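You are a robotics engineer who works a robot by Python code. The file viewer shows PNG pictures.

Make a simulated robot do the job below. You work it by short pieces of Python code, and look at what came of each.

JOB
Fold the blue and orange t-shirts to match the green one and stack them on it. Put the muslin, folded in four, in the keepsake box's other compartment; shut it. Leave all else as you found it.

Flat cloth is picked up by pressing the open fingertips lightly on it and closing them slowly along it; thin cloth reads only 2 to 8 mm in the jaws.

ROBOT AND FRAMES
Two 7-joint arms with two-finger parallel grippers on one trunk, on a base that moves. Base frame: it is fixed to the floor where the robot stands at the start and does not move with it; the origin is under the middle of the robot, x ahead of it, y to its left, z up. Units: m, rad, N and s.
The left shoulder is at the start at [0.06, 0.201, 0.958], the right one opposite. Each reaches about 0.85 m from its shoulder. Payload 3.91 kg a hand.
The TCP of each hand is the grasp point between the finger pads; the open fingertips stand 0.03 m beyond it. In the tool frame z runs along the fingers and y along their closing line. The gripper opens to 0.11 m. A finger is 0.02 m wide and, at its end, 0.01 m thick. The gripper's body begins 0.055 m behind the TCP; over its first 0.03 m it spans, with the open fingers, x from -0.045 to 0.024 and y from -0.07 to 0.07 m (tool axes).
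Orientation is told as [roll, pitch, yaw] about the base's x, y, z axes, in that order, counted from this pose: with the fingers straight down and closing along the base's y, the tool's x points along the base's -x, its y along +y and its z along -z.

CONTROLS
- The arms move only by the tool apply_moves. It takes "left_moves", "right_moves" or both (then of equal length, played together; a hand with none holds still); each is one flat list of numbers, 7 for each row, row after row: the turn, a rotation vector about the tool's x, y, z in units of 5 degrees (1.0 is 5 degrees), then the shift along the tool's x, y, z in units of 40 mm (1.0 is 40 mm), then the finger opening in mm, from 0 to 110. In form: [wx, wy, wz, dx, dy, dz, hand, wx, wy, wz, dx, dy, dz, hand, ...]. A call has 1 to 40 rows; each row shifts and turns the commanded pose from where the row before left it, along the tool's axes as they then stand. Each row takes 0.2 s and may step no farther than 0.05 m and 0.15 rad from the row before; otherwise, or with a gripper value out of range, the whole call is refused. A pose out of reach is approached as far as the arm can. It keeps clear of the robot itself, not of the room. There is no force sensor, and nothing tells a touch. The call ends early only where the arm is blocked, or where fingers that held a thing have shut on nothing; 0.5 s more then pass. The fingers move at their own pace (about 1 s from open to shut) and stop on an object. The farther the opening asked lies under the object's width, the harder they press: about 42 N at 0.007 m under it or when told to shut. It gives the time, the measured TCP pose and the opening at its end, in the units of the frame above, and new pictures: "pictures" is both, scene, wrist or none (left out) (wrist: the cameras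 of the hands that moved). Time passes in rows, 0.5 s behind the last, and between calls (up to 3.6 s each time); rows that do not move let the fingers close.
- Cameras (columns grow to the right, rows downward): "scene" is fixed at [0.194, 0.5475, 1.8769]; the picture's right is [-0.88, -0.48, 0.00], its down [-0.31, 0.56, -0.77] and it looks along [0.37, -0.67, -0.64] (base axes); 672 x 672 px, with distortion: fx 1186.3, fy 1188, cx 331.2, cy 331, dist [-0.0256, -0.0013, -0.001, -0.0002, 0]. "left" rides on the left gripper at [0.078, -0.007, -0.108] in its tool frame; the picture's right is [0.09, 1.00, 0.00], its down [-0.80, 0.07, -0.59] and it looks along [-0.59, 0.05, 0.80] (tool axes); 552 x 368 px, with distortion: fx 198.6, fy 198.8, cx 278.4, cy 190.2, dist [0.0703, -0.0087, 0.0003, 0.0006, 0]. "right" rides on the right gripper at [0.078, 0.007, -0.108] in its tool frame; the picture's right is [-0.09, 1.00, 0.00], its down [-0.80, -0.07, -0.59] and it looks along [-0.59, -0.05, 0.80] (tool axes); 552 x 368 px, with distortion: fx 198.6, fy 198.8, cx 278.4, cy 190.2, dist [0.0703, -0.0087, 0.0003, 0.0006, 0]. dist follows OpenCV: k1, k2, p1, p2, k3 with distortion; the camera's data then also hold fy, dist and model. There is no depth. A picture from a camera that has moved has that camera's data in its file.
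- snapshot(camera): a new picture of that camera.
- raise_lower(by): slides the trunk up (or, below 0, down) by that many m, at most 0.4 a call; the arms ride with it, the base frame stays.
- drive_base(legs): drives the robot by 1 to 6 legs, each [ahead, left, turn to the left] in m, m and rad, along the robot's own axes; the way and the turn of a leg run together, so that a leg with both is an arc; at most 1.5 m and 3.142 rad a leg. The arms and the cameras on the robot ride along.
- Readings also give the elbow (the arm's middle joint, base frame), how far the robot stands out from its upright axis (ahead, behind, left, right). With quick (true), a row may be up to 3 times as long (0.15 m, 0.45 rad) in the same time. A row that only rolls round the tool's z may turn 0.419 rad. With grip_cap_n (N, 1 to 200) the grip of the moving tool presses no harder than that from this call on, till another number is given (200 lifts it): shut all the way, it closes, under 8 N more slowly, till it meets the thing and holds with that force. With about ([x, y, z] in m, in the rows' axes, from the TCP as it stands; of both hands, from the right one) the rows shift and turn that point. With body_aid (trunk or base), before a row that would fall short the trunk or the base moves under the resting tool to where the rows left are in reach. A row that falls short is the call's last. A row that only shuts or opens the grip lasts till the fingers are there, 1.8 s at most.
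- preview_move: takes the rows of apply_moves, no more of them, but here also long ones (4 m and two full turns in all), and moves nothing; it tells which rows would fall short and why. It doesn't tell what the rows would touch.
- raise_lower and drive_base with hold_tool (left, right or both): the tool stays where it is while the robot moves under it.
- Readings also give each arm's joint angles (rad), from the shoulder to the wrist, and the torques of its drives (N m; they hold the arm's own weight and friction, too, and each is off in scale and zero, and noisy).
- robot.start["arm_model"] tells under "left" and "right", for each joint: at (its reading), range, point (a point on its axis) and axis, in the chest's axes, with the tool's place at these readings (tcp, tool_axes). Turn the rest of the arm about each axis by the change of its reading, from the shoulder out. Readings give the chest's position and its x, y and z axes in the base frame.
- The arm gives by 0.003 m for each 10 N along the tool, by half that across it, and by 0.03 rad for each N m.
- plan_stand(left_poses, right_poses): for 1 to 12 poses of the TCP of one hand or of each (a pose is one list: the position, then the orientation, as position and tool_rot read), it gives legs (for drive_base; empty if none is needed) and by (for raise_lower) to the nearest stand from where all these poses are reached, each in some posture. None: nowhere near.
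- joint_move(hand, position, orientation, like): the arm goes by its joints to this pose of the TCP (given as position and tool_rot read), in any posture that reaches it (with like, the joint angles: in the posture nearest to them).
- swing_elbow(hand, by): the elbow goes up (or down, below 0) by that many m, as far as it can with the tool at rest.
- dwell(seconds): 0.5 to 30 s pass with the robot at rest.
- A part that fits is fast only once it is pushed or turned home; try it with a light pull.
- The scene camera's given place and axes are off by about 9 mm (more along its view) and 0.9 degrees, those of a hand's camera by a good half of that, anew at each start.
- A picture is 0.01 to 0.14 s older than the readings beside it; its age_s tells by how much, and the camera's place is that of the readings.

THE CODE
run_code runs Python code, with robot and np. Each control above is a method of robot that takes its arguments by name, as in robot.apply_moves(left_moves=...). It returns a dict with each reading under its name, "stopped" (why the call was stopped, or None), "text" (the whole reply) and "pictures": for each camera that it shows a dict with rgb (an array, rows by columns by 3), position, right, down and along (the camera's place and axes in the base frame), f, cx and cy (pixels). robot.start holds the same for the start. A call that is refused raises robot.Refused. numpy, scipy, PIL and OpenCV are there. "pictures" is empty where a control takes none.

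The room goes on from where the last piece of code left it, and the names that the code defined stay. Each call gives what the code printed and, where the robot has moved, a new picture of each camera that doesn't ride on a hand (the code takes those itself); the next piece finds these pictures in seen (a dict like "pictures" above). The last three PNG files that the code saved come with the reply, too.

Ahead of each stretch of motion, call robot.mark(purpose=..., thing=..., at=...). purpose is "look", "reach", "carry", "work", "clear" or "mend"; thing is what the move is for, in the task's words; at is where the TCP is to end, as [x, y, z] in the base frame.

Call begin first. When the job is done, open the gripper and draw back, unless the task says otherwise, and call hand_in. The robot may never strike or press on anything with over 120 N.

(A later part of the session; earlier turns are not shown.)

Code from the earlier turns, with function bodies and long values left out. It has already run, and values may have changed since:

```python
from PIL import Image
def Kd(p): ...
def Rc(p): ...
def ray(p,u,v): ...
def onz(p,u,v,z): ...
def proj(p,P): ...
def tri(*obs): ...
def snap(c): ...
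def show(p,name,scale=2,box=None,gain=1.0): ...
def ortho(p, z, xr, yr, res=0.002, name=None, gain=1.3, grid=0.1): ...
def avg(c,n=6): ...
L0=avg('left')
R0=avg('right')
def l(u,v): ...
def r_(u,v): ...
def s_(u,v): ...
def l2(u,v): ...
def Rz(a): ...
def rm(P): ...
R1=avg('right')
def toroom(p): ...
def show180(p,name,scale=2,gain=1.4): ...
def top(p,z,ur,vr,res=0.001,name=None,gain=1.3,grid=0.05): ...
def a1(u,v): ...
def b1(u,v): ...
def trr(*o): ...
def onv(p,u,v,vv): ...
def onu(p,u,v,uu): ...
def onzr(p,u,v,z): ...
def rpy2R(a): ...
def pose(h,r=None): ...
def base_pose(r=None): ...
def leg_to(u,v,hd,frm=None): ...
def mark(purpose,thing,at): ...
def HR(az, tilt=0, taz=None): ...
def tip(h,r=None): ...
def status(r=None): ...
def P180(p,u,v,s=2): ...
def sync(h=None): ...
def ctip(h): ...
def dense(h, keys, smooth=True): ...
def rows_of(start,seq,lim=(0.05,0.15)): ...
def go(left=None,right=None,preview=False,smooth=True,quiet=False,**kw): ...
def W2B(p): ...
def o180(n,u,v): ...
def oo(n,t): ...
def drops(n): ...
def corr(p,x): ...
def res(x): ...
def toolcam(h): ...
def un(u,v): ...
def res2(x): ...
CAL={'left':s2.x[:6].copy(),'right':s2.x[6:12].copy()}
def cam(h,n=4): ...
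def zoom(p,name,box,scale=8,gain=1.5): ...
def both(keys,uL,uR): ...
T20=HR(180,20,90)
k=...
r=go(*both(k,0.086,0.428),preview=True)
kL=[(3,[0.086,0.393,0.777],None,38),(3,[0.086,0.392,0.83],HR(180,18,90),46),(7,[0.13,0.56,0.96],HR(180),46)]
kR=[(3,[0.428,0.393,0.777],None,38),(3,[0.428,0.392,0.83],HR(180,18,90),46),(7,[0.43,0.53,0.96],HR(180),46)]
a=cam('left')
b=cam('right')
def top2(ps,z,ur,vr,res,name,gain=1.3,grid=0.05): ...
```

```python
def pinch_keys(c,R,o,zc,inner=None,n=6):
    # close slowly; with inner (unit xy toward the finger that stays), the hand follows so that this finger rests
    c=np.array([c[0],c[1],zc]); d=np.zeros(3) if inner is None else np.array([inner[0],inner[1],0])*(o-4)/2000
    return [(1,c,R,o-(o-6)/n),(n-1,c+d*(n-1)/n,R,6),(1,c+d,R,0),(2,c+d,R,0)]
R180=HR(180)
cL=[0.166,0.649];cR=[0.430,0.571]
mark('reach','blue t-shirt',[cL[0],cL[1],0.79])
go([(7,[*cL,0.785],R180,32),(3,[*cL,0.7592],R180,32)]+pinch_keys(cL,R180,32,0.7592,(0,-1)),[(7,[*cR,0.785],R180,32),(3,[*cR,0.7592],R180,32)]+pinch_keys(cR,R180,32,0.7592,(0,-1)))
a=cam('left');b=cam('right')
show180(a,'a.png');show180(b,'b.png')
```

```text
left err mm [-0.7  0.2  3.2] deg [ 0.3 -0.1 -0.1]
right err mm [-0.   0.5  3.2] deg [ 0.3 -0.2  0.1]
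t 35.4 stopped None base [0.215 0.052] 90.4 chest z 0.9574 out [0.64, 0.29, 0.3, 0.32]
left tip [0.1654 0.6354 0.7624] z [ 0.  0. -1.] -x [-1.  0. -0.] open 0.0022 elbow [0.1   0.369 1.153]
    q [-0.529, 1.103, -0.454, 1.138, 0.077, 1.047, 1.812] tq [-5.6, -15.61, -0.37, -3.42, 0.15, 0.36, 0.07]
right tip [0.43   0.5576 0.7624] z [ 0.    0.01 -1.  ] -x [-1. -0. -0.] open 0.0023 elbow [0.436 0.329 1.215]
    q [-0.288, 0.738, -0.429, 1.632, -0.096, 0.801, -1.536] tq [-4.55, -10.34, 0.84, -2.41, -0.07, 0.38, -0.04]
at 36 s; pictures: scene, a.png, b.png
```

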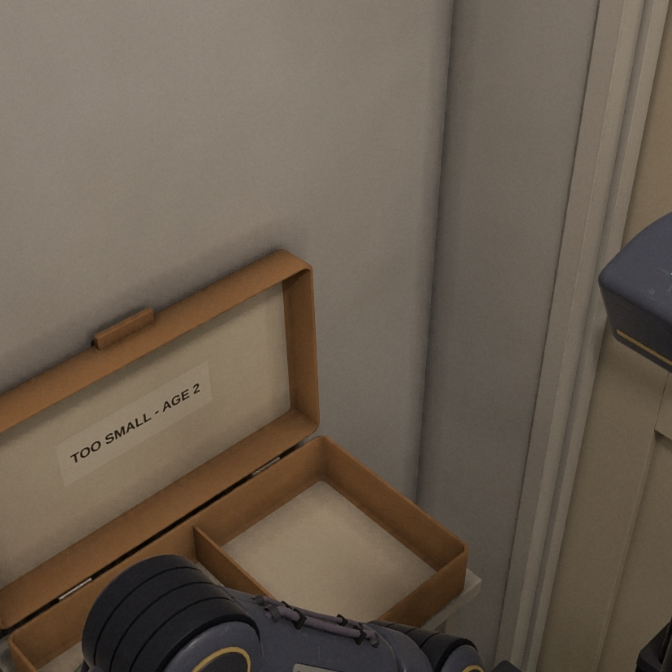

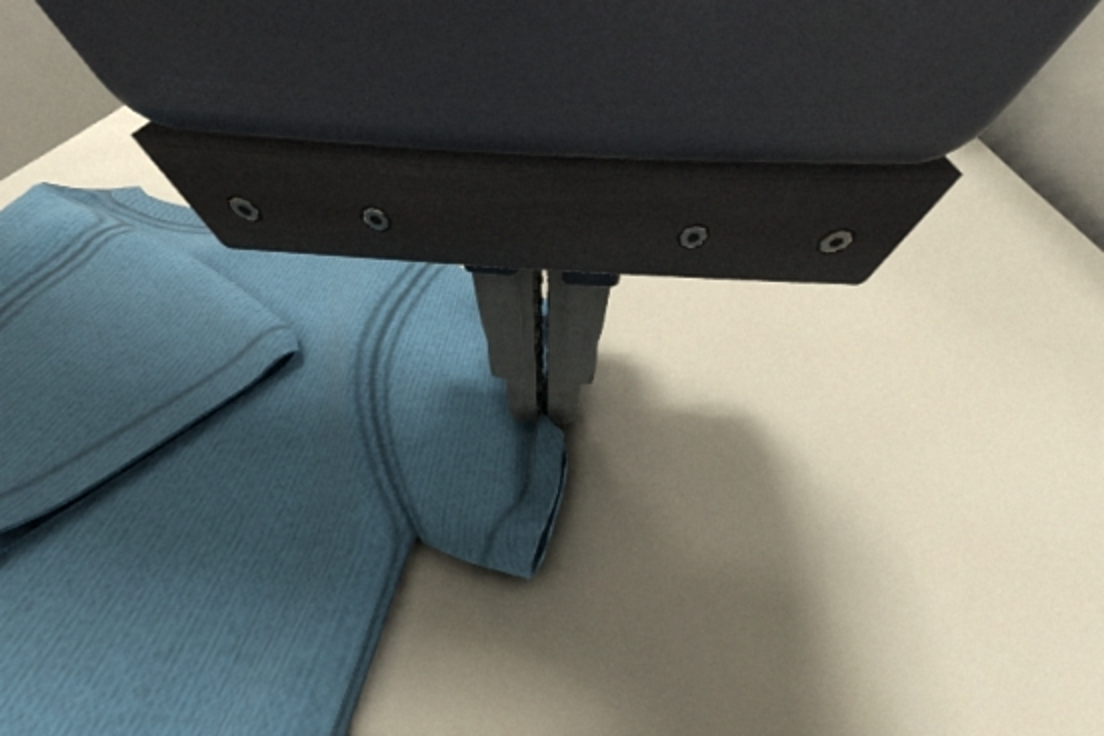

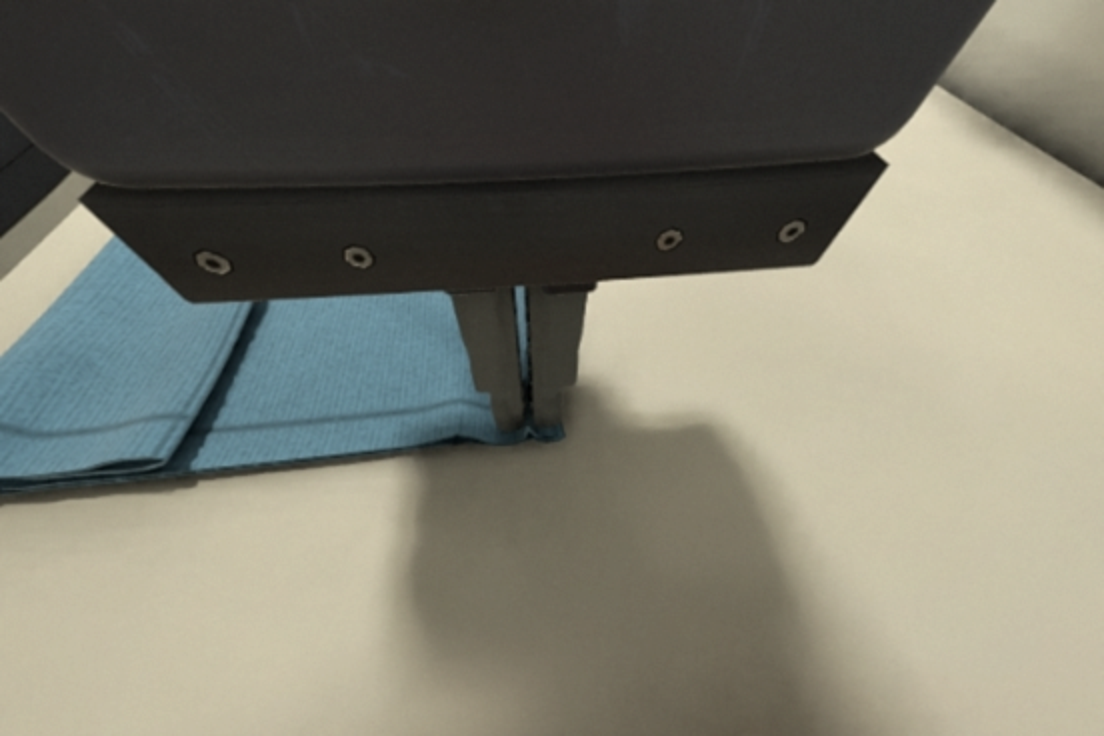

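```python
a=cam('left',8);b=cam('right',8)
zoom(b,'a.png',(400,340,640,500),10,2.2)
zoom(a,'b.png',(400,260,640,600),6,2.2)
print(onzr(*P180(b,565,436),0.763),onzr(*P180(b,165,466),0.768),onzr(*P180(a,532,577),0.765),onzr(*P180(a,418,541),0.764),onzr(*P180(a,300,350),0.768))
```

```text
[0.444 0.571 0.763] [0.4437 0.4401 0.768 ] [0.2254 0.6361 0.765 ] [0.2184 0.6006 0.764 ] [0.1542 0.537  0.768 ]
at 36 s; pictures: a.png, b.png
```

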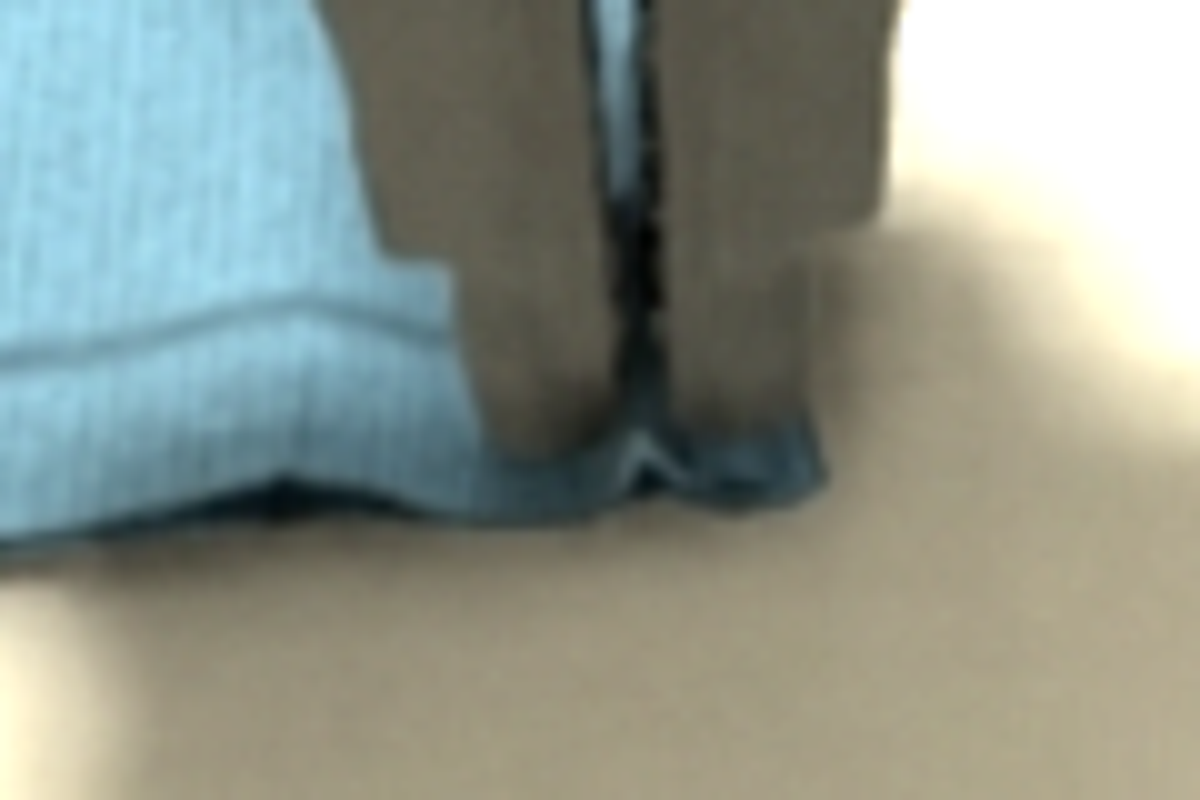

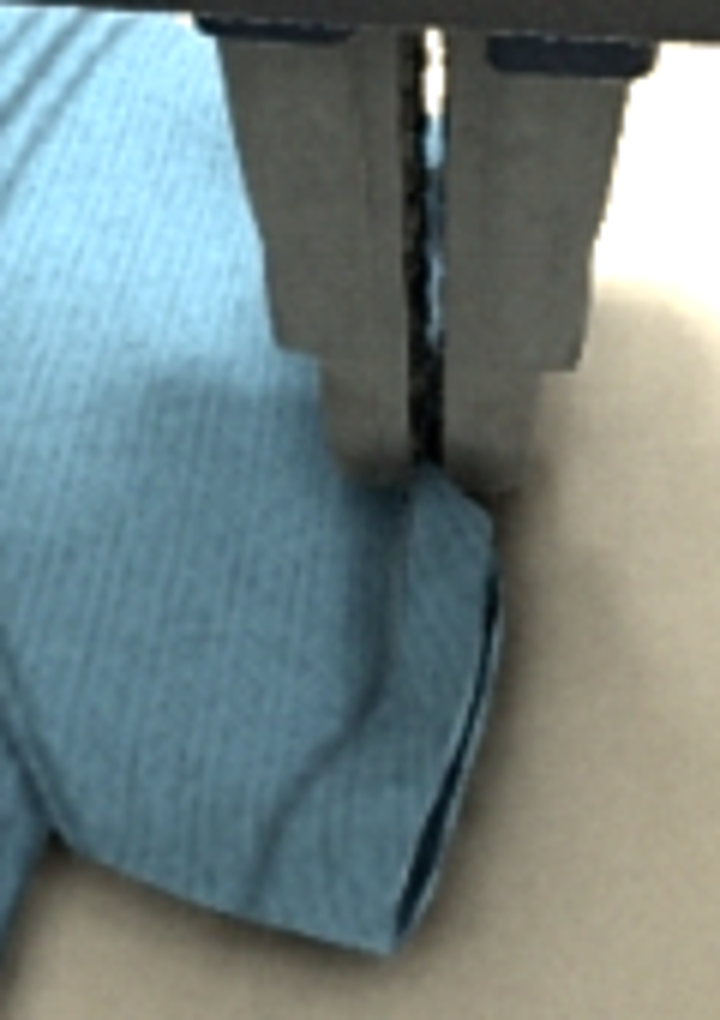

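```python
def arc_keys(u,vc,r,phis,z0,tilts,n=1,k=0.92,sgn=1):
    return [(n,[u,vc+sgn*r*np.cos(np.radians(f)),z0+k*r*np.sin(np.radians(f))],HR(180,t,90),0) for f,t in zip(phis,tilts)]
mark('work','blue t-shirt',[0.166,0.53,0.90])
ph=[12,28,46,64,80];tl=[0,0,0,0,0]
go(arc_keys(0.166,0.528,0.108,ph,0.765,tl),arc_keys(0.430,0.524,0.036,ph,0.766,tl))
a=cam('left');b=cam('right')
show180(a,'a.png');show180(b,'b.png')
```

```text
left err mm [-0.6 -1.7  0.6] deg [ 0.   0.  -0.1]
right err mm [ 0.  -1.2  0.8] deg [ 0.  -0.1  0.1]
t 37.9 stopped None base [0.215 0.052] 90.4 chest z 0.9573 out [0.55, 0.29, 0.3, 0.32]
left tip [0.1654 0.545  0.8635] z [ 0.  0. -1.] -x [-1.  0. -0.] open 0.0022 elbow [0.075 0.28  1.241]
    q [-0.75, 0.764, -0.511, 1.47, 0.019, 1.098, 1.897] tq [-5.15, -14.87, -0.27, -5.53, 0.1, 0.06, 0.05]
right tip [0.4301 0.5291 0.7994] z [ 0.  0. -1.] -x [-1. -0. -0.] open 0.0023 elbow [0.445 0.292 1.241]
    q [-0.351, 0.607, -0.45, 1.724, -0.136, 0.85, -1.503] tq [-4.6, -11.22, 1.26, -4.69, -0.12, 0.07, -0.08]
at 38 s; pictures: scene, a.png, b.png
```

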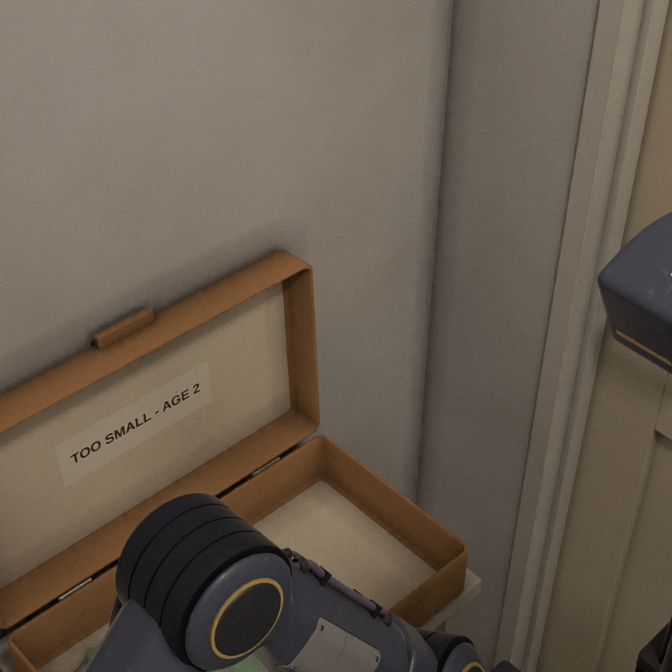

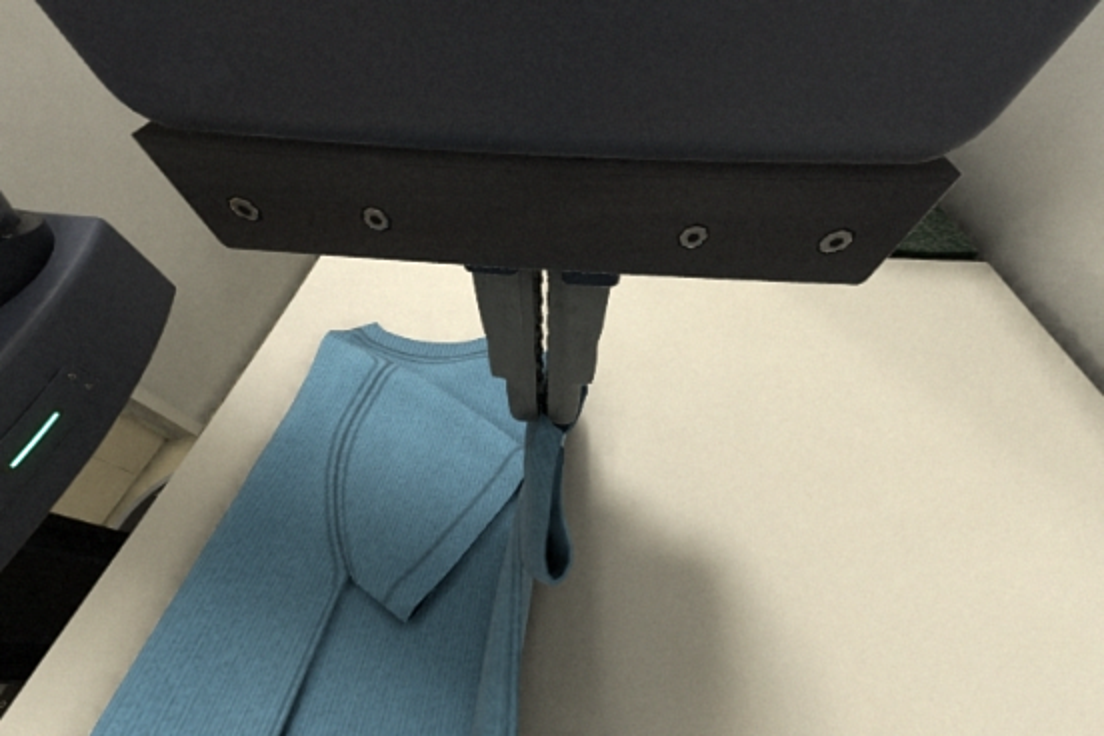

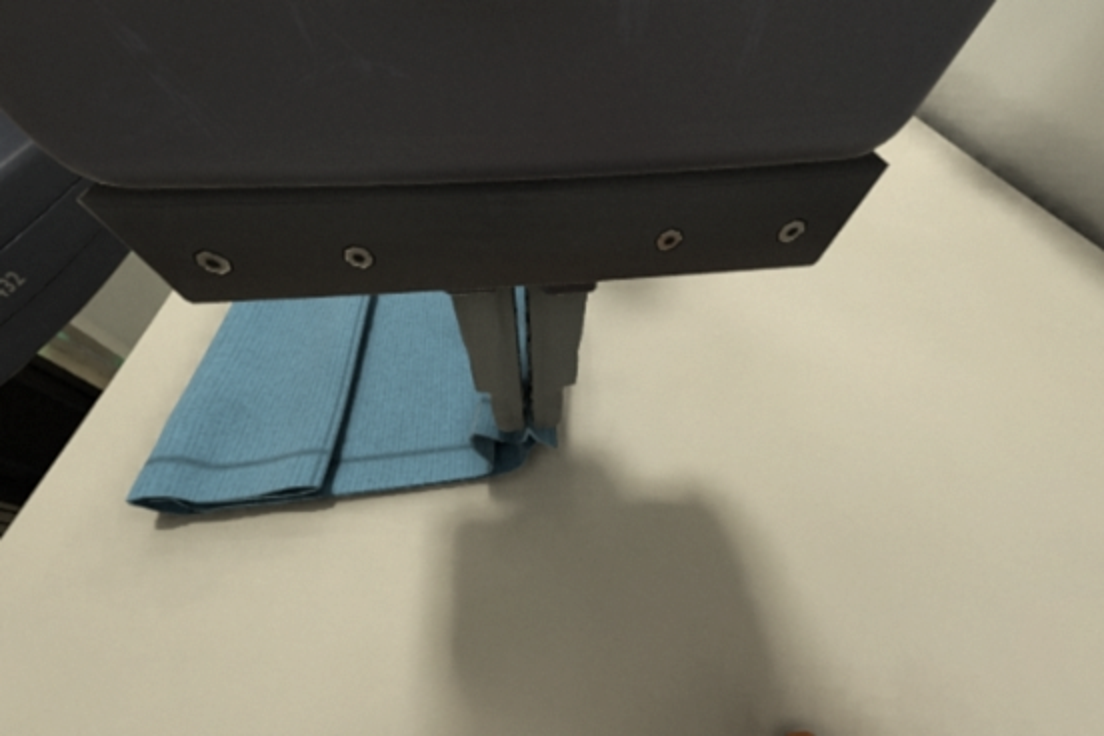

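```python
mark('work','blue t-shirt',[0.166,0.41,0.81])
kL=[(2,[0.166,0.505,0.860],HR(180,10,90),0),(2,[0.166,0.466,0.843],HR(180,18,90),0),(2,[0.166,0.435,0.812],HR(180,24,90),0),(2,[0.166,0.420,0.786],HR(180,27,90),0)]
kR=[(2,[0.430,0.513,0.810],HR(180,14,90),0),(2,[0.430,0.497,0.807],HR(180,28,90),0),(2,[0.430,0.484,0.797],HR(180,40,90),0),(2,[0.430,0.478,0.785],HR(180,46,90),0)]
go(kL,kR)
a=cam('left');b=cam('right')
show180(a,'a.png');show180(b,'b.png')
```

```text
left err mm [-1.3 -0.7  1. ] deg [-0.2  0.1  0.1]
right err mm [-0.1 -1.3  0.5] deg [ 0.  -0.2 -0.1]
t 40.1 stopped None base [0.215 0.052] 90.4 chest z 0.9575 out [0.43, 0.29, 0.29, 0.32]
left tip [0.1646 0.4192 0.7869] z [-0.    0.45 -0.89] -x [-1. -0.  0.] open 0.0021 elbow [0.142 0.154 1.265]
    q [-1.379, 0.766, -0.836, 2.327, -0.197, 0.096, 2.424] tq [-2.05, -9.59, -1.43, -3.28, -0.03, -0.28, -0.01]
right tip [0.43   0.4767 0.7855] z [ 0.    0.72 -0.69] -x [-1.  0. -0.] open 0.0023 elbow [0.365 0.269 1.252]
    q [-0.742, 0.691, -0.958, 2.534, -0.288, -0.709, -1.257] tq [-3.4, -7.67, -0.05, -1.67, 0.04, -0.82, -0.05]
at 40 s; pictures: scene, a.png, b.png
```

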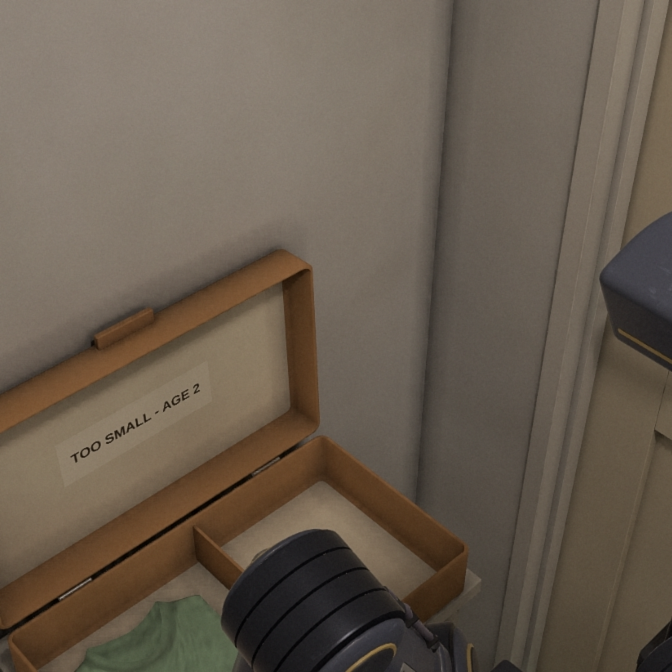

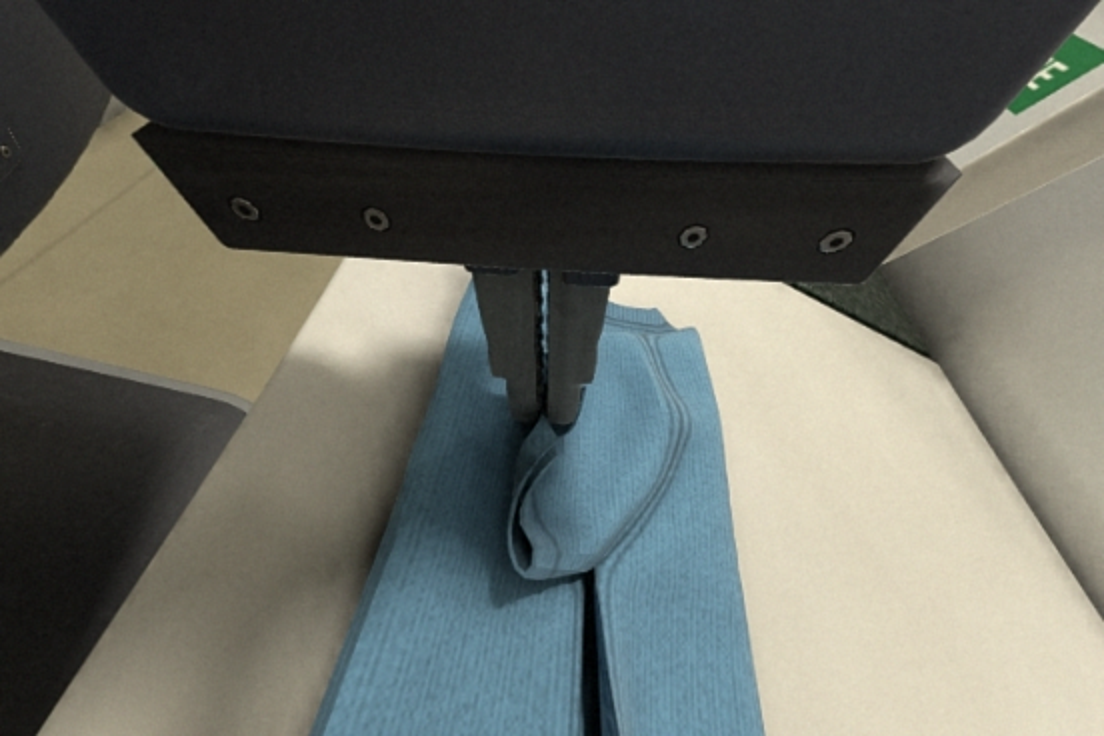

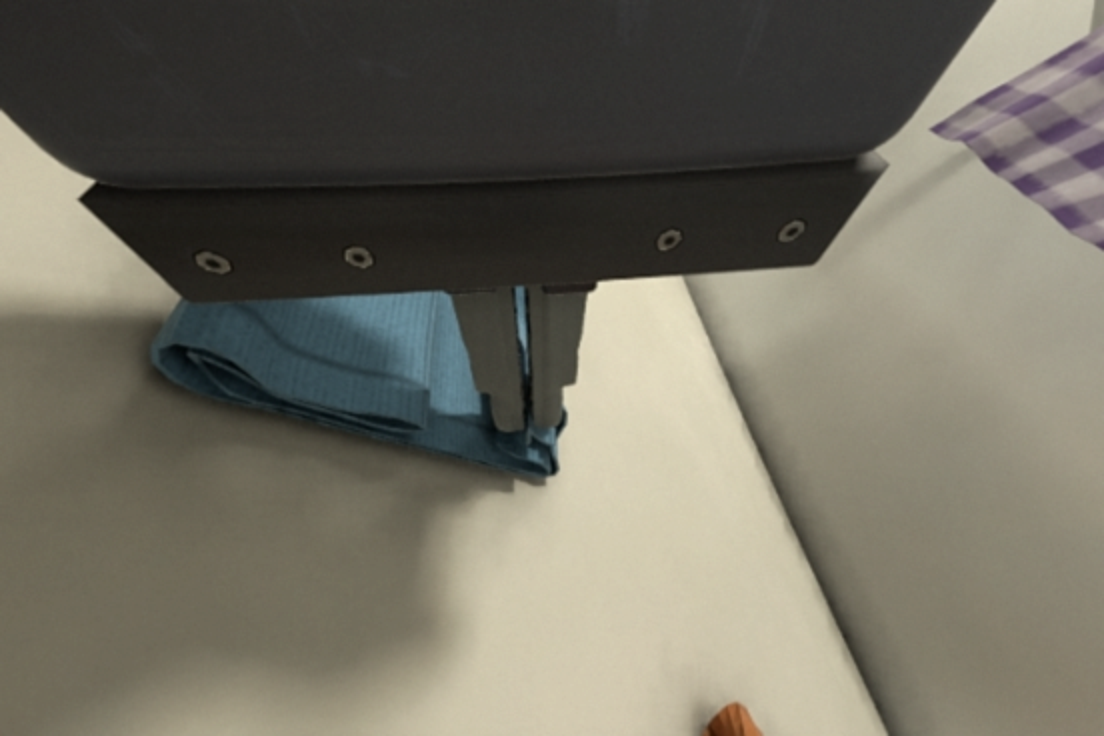

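```python
b=cam('right',8)
top2([a,b],0.768,(0.0,0.52),(0.3,0.62),0.0007,'a.png',1.6)
zoom(b,'b.png',(380,320,640,520),10,2.2)
```

```text
at 41 s; pictures: a.png, b.png
```

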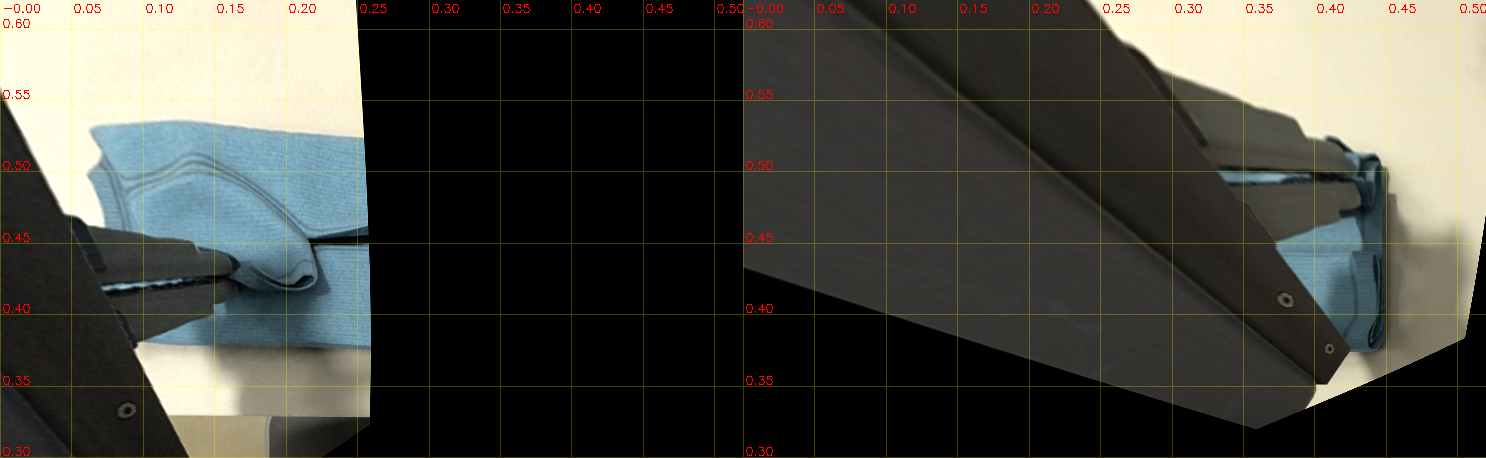

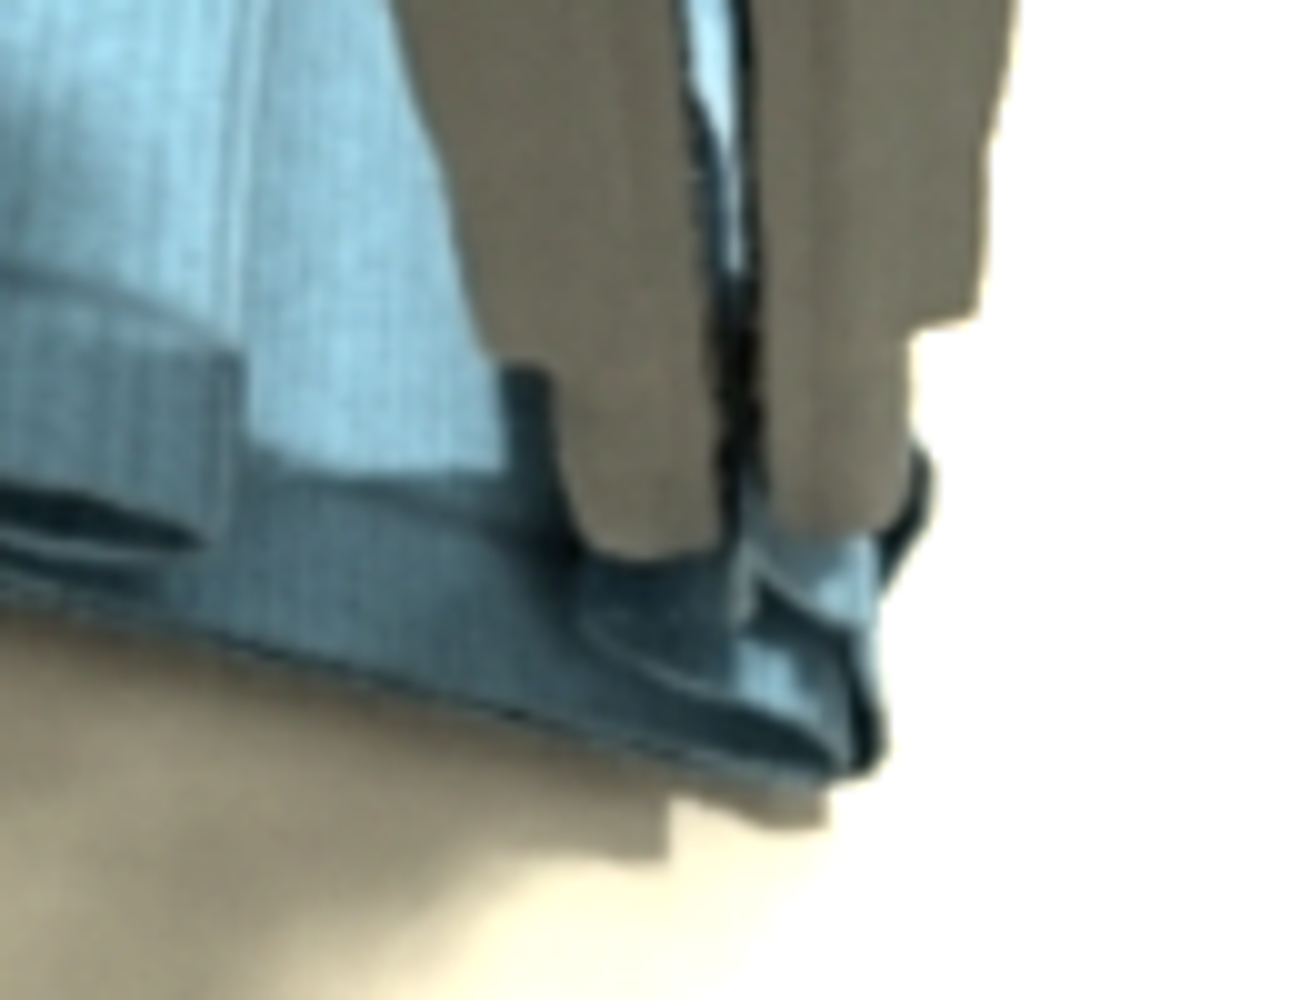

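```python
mark('mend','blue t-shirt',[0.43,0.51,0.84])
go(None,[(2,[0.430,0.495,0.806],HR(180,50,90),0),(3,[0.430,0.532,0.820],HR(180,52,90),0)])
b=cam('right',6)
show180(b,'a.png');zoom(b,'b.png',(380,320,640,560),8,2.2)
```

```text
right err mm [-0.1 -0.3  0.2] deg [ 0.1  0.1 -0. ]
t 42.0 stopped None base [0.215 0.052] 90.4 chest z 0.9575 out [0.49, 0.29, 0.29, 0.32]
left tip [0.1655 0.4196 0.7871] z [ 0.    0.45 -0.89] -x [-1.  0. -0.] open 0.0021 elbow [0.142 0.154 1.265]
    q [-1.377, 0.766, -0.836, 2.328, -0.195, 0.087, 2.423] tq [-2.51, -9.11, -1.93, -2.75, 0.07, -0.21, 0.05]
right tip [0.4299 0.5318 0.8203] z [-0.    0.79 -0.61] -x [-1.  0.  0.] open 0.0022 elbow [0.371 0.257 1.259]
    q [-0.768, 0.649, -0.972, 2.407, -0.281, -0.646, -1.251] tq [-3.61, -7.21, -0.8, -2.42, 0.2, -0.95, -0.03]
at 42 s; pictures: scene, a.png, b.png
```

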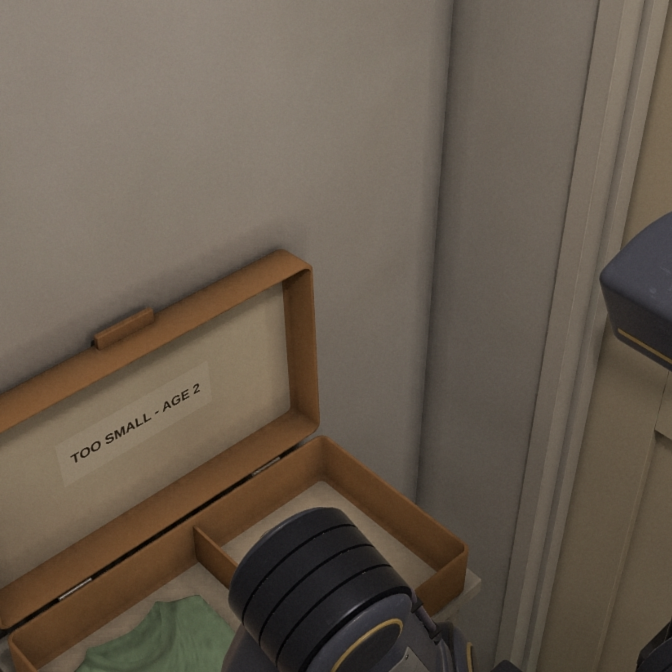

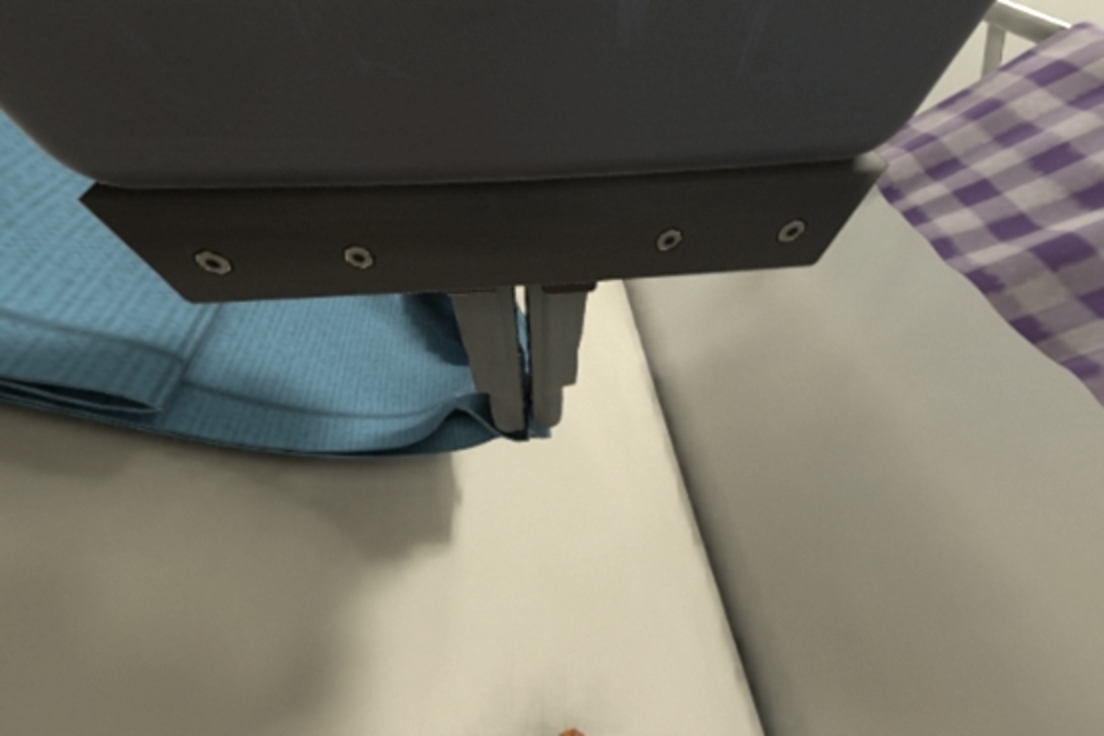

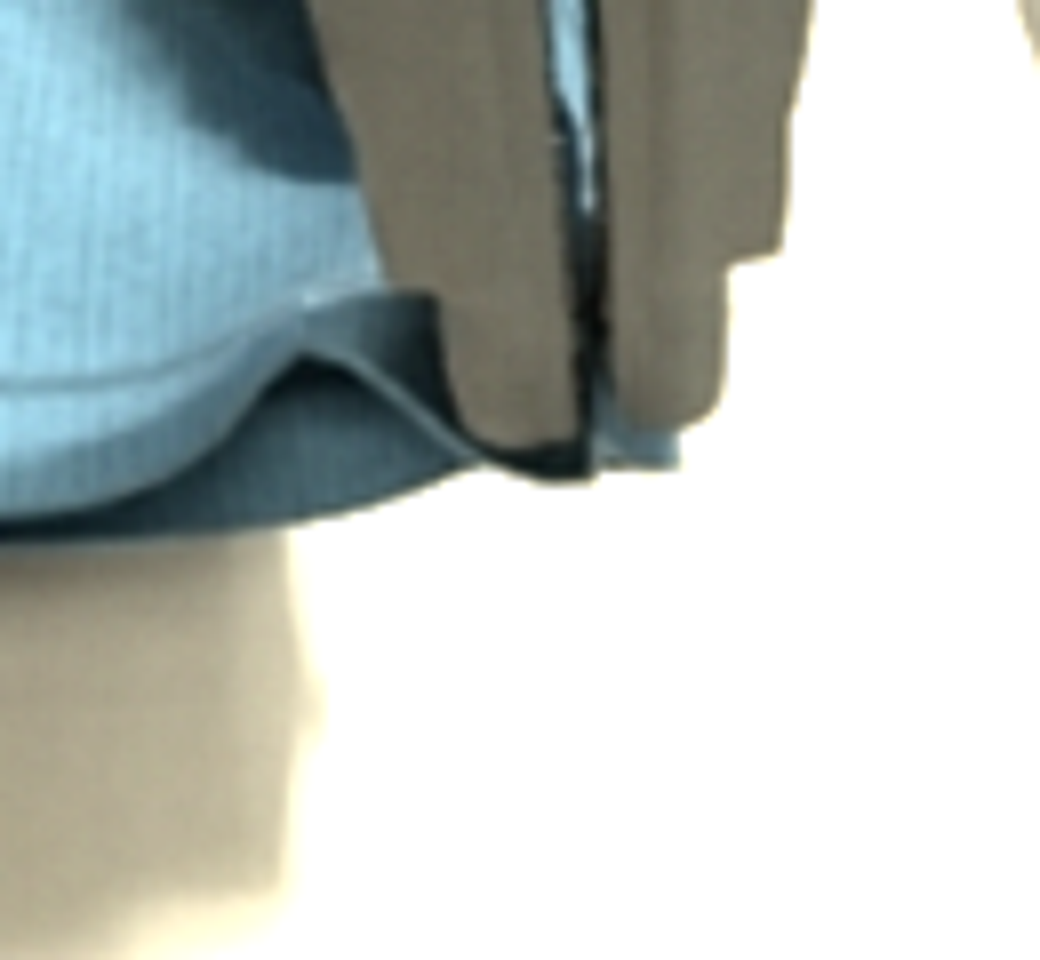

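```python
for u,v in [(0,405),(162,413),(165,438),(300,456),(420,455),(470,447),(500,435),(527,440),(550,435),(455,408)]:
    print((u,v),onu(*P180(b,u,v),0.446))
a=cam('left');top(a,0.768,(0.0,0.3),(0.3,0.62),0.0005,'a.png',1.6)
```

```text
(0, 405) [0.446 0.418 0.759]
(162, 413) [0.446 0.441 0.773]
(165, 438) [0.446 0.446 0.759]
(300, 456) [0.446 0.478 0.767]
(420, 455) [0.446 0.507 0.79 ]
(470, 447) [0.446 0.516 0.806]
(500, 435) [0.446 0.517 0.819]
(527, 440) [0.446 0.527 0.823]
(550, 435) [0.446 0.53  0.831]
(455, 408) [0.446 0.493 0.823]
at 43 s; pictures: a.png
```

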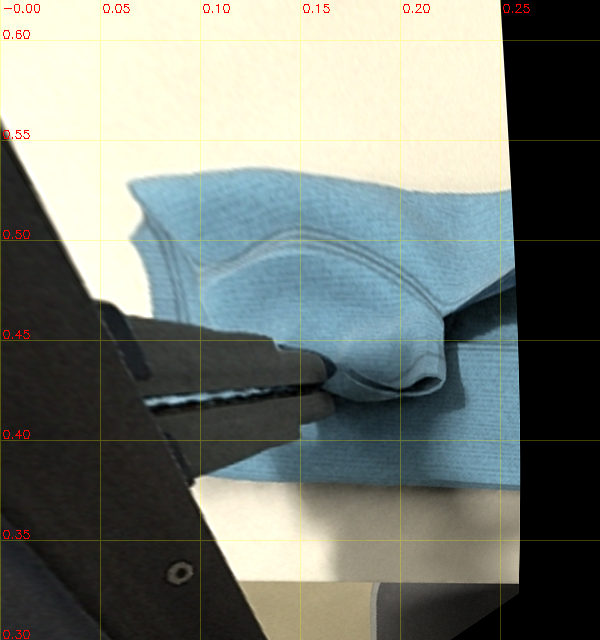

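```python
mark('work','blue t-shirt',[0.43,0.49,0.80])
T52=HR(180,52,90)
go(None,[(2,[0.430,0.520,0.800],T52,0),(2,[0.430,0.511,0.785],T52,0)],quiet=True)
mark('clear','blue t-shirt',[0.43,0.46,0.97])
kL=[(3,[0.166,0.419,0.788],None,22),(3,[0.166,0.396,0.803],HR(180,20,90),26),(7,[0.19,0.47,0.95],HR(180),40)]
kR=[(3,[0.430,0.510,0.786],T52,17),(3,[0.430,0.470,0.796],HR(180,48,90),20),(7,[0.44,0.45,0.95],HR(180),40)]
go(kL,kR)
a=cam('left');b=cam('right')
top2([a,b],0.768,(0.0,0.52),(0.3,0.62),0.0007,'a.png',1.4)
```

```text
left err mm [-0.9 -1.7  0.8] deg [ 0.2 -0.1 -0. ]
right err mm [-0.8 -0.6  0.5] deg [-0.1 -0.1 -0.2]
t 48.7 stopped None base [0.215 0.052] 90.4 chest z 0.9569 out [0.48, 0.29, 0.3, 0.33]
left tip [0.1892 0.4684 0.9508] z [ 0.  0. -1.] -x [-1.  0. -0.] open 0.0384 elbow [0.056 0.199 1.279]
    q [-1.042, 0.557, -0.625, 1.567, 0.003, 1.264, 2.03] tq [-3.9, -10.78, -0.23, -5.8, 0.1, -0.06, 0.05]
right tip [0.4393 0.4493 0.9505] z [ 0. -0. -1.] -x [-1.  0. -0.] open 0.0403 elbow [0.453 0.154 1.29 ]
    q [-1.061, 0.262, -1.075, 1.785, -0.129, 1.232, -1.518] tq [-3.36, -3.16, 1.2, -5.55, -0.19, -0.07, 0.0]
at 49 s; pictures: scene, a.png
```

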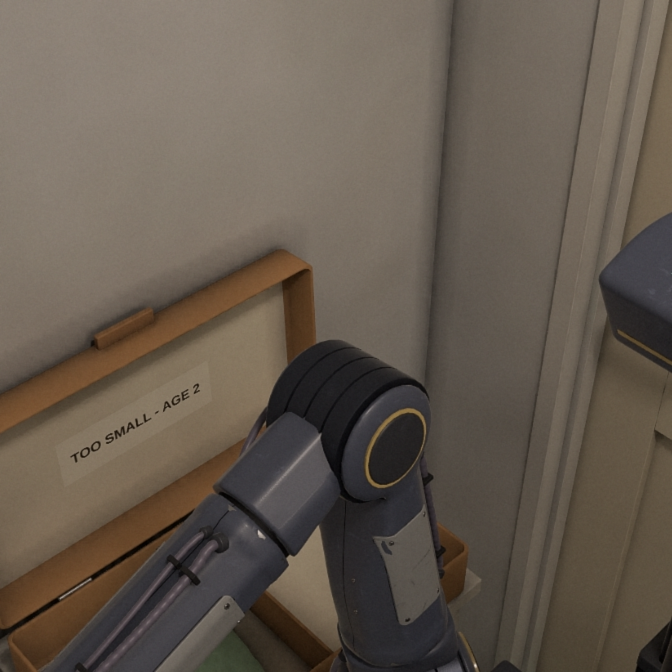

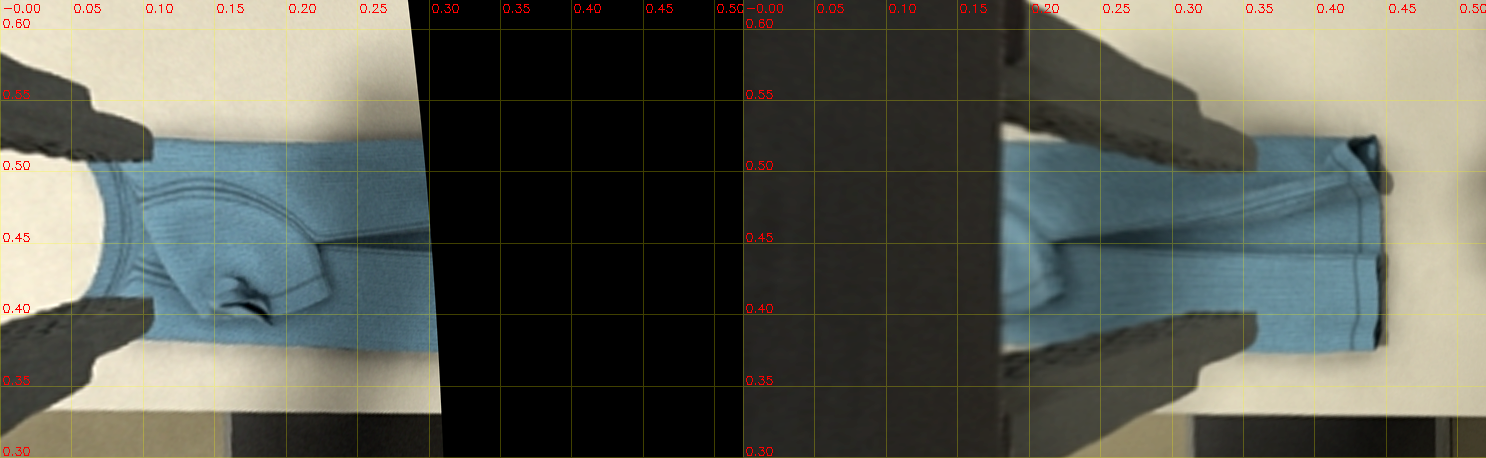

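```python
a=cam('left',8);b=cam('right',8)
zoom(a,'a.png',(360,300,740,736),5,1.6)
zoom(b,'b.png',(360,300,740,700),5,1.6)
gR=corr(R1,CAL['right'])
top(gR,0.782,(0.5,0.85),(0.0,0.36),0.0004,'c.png',1.5)
print(trr((corr(L0,CAL['left']),)+l(928,662)[1:],(corr(R0,CAL['right']),)+r_(745,412)[1:],(gR,)+b1(620,528)[1:]))
```

```text
(array([0.619, 0.198, 0.785]), [0.001, 0.0013, 0.0014])
at 49 s; pictures: a.png, b.png, c.png
```

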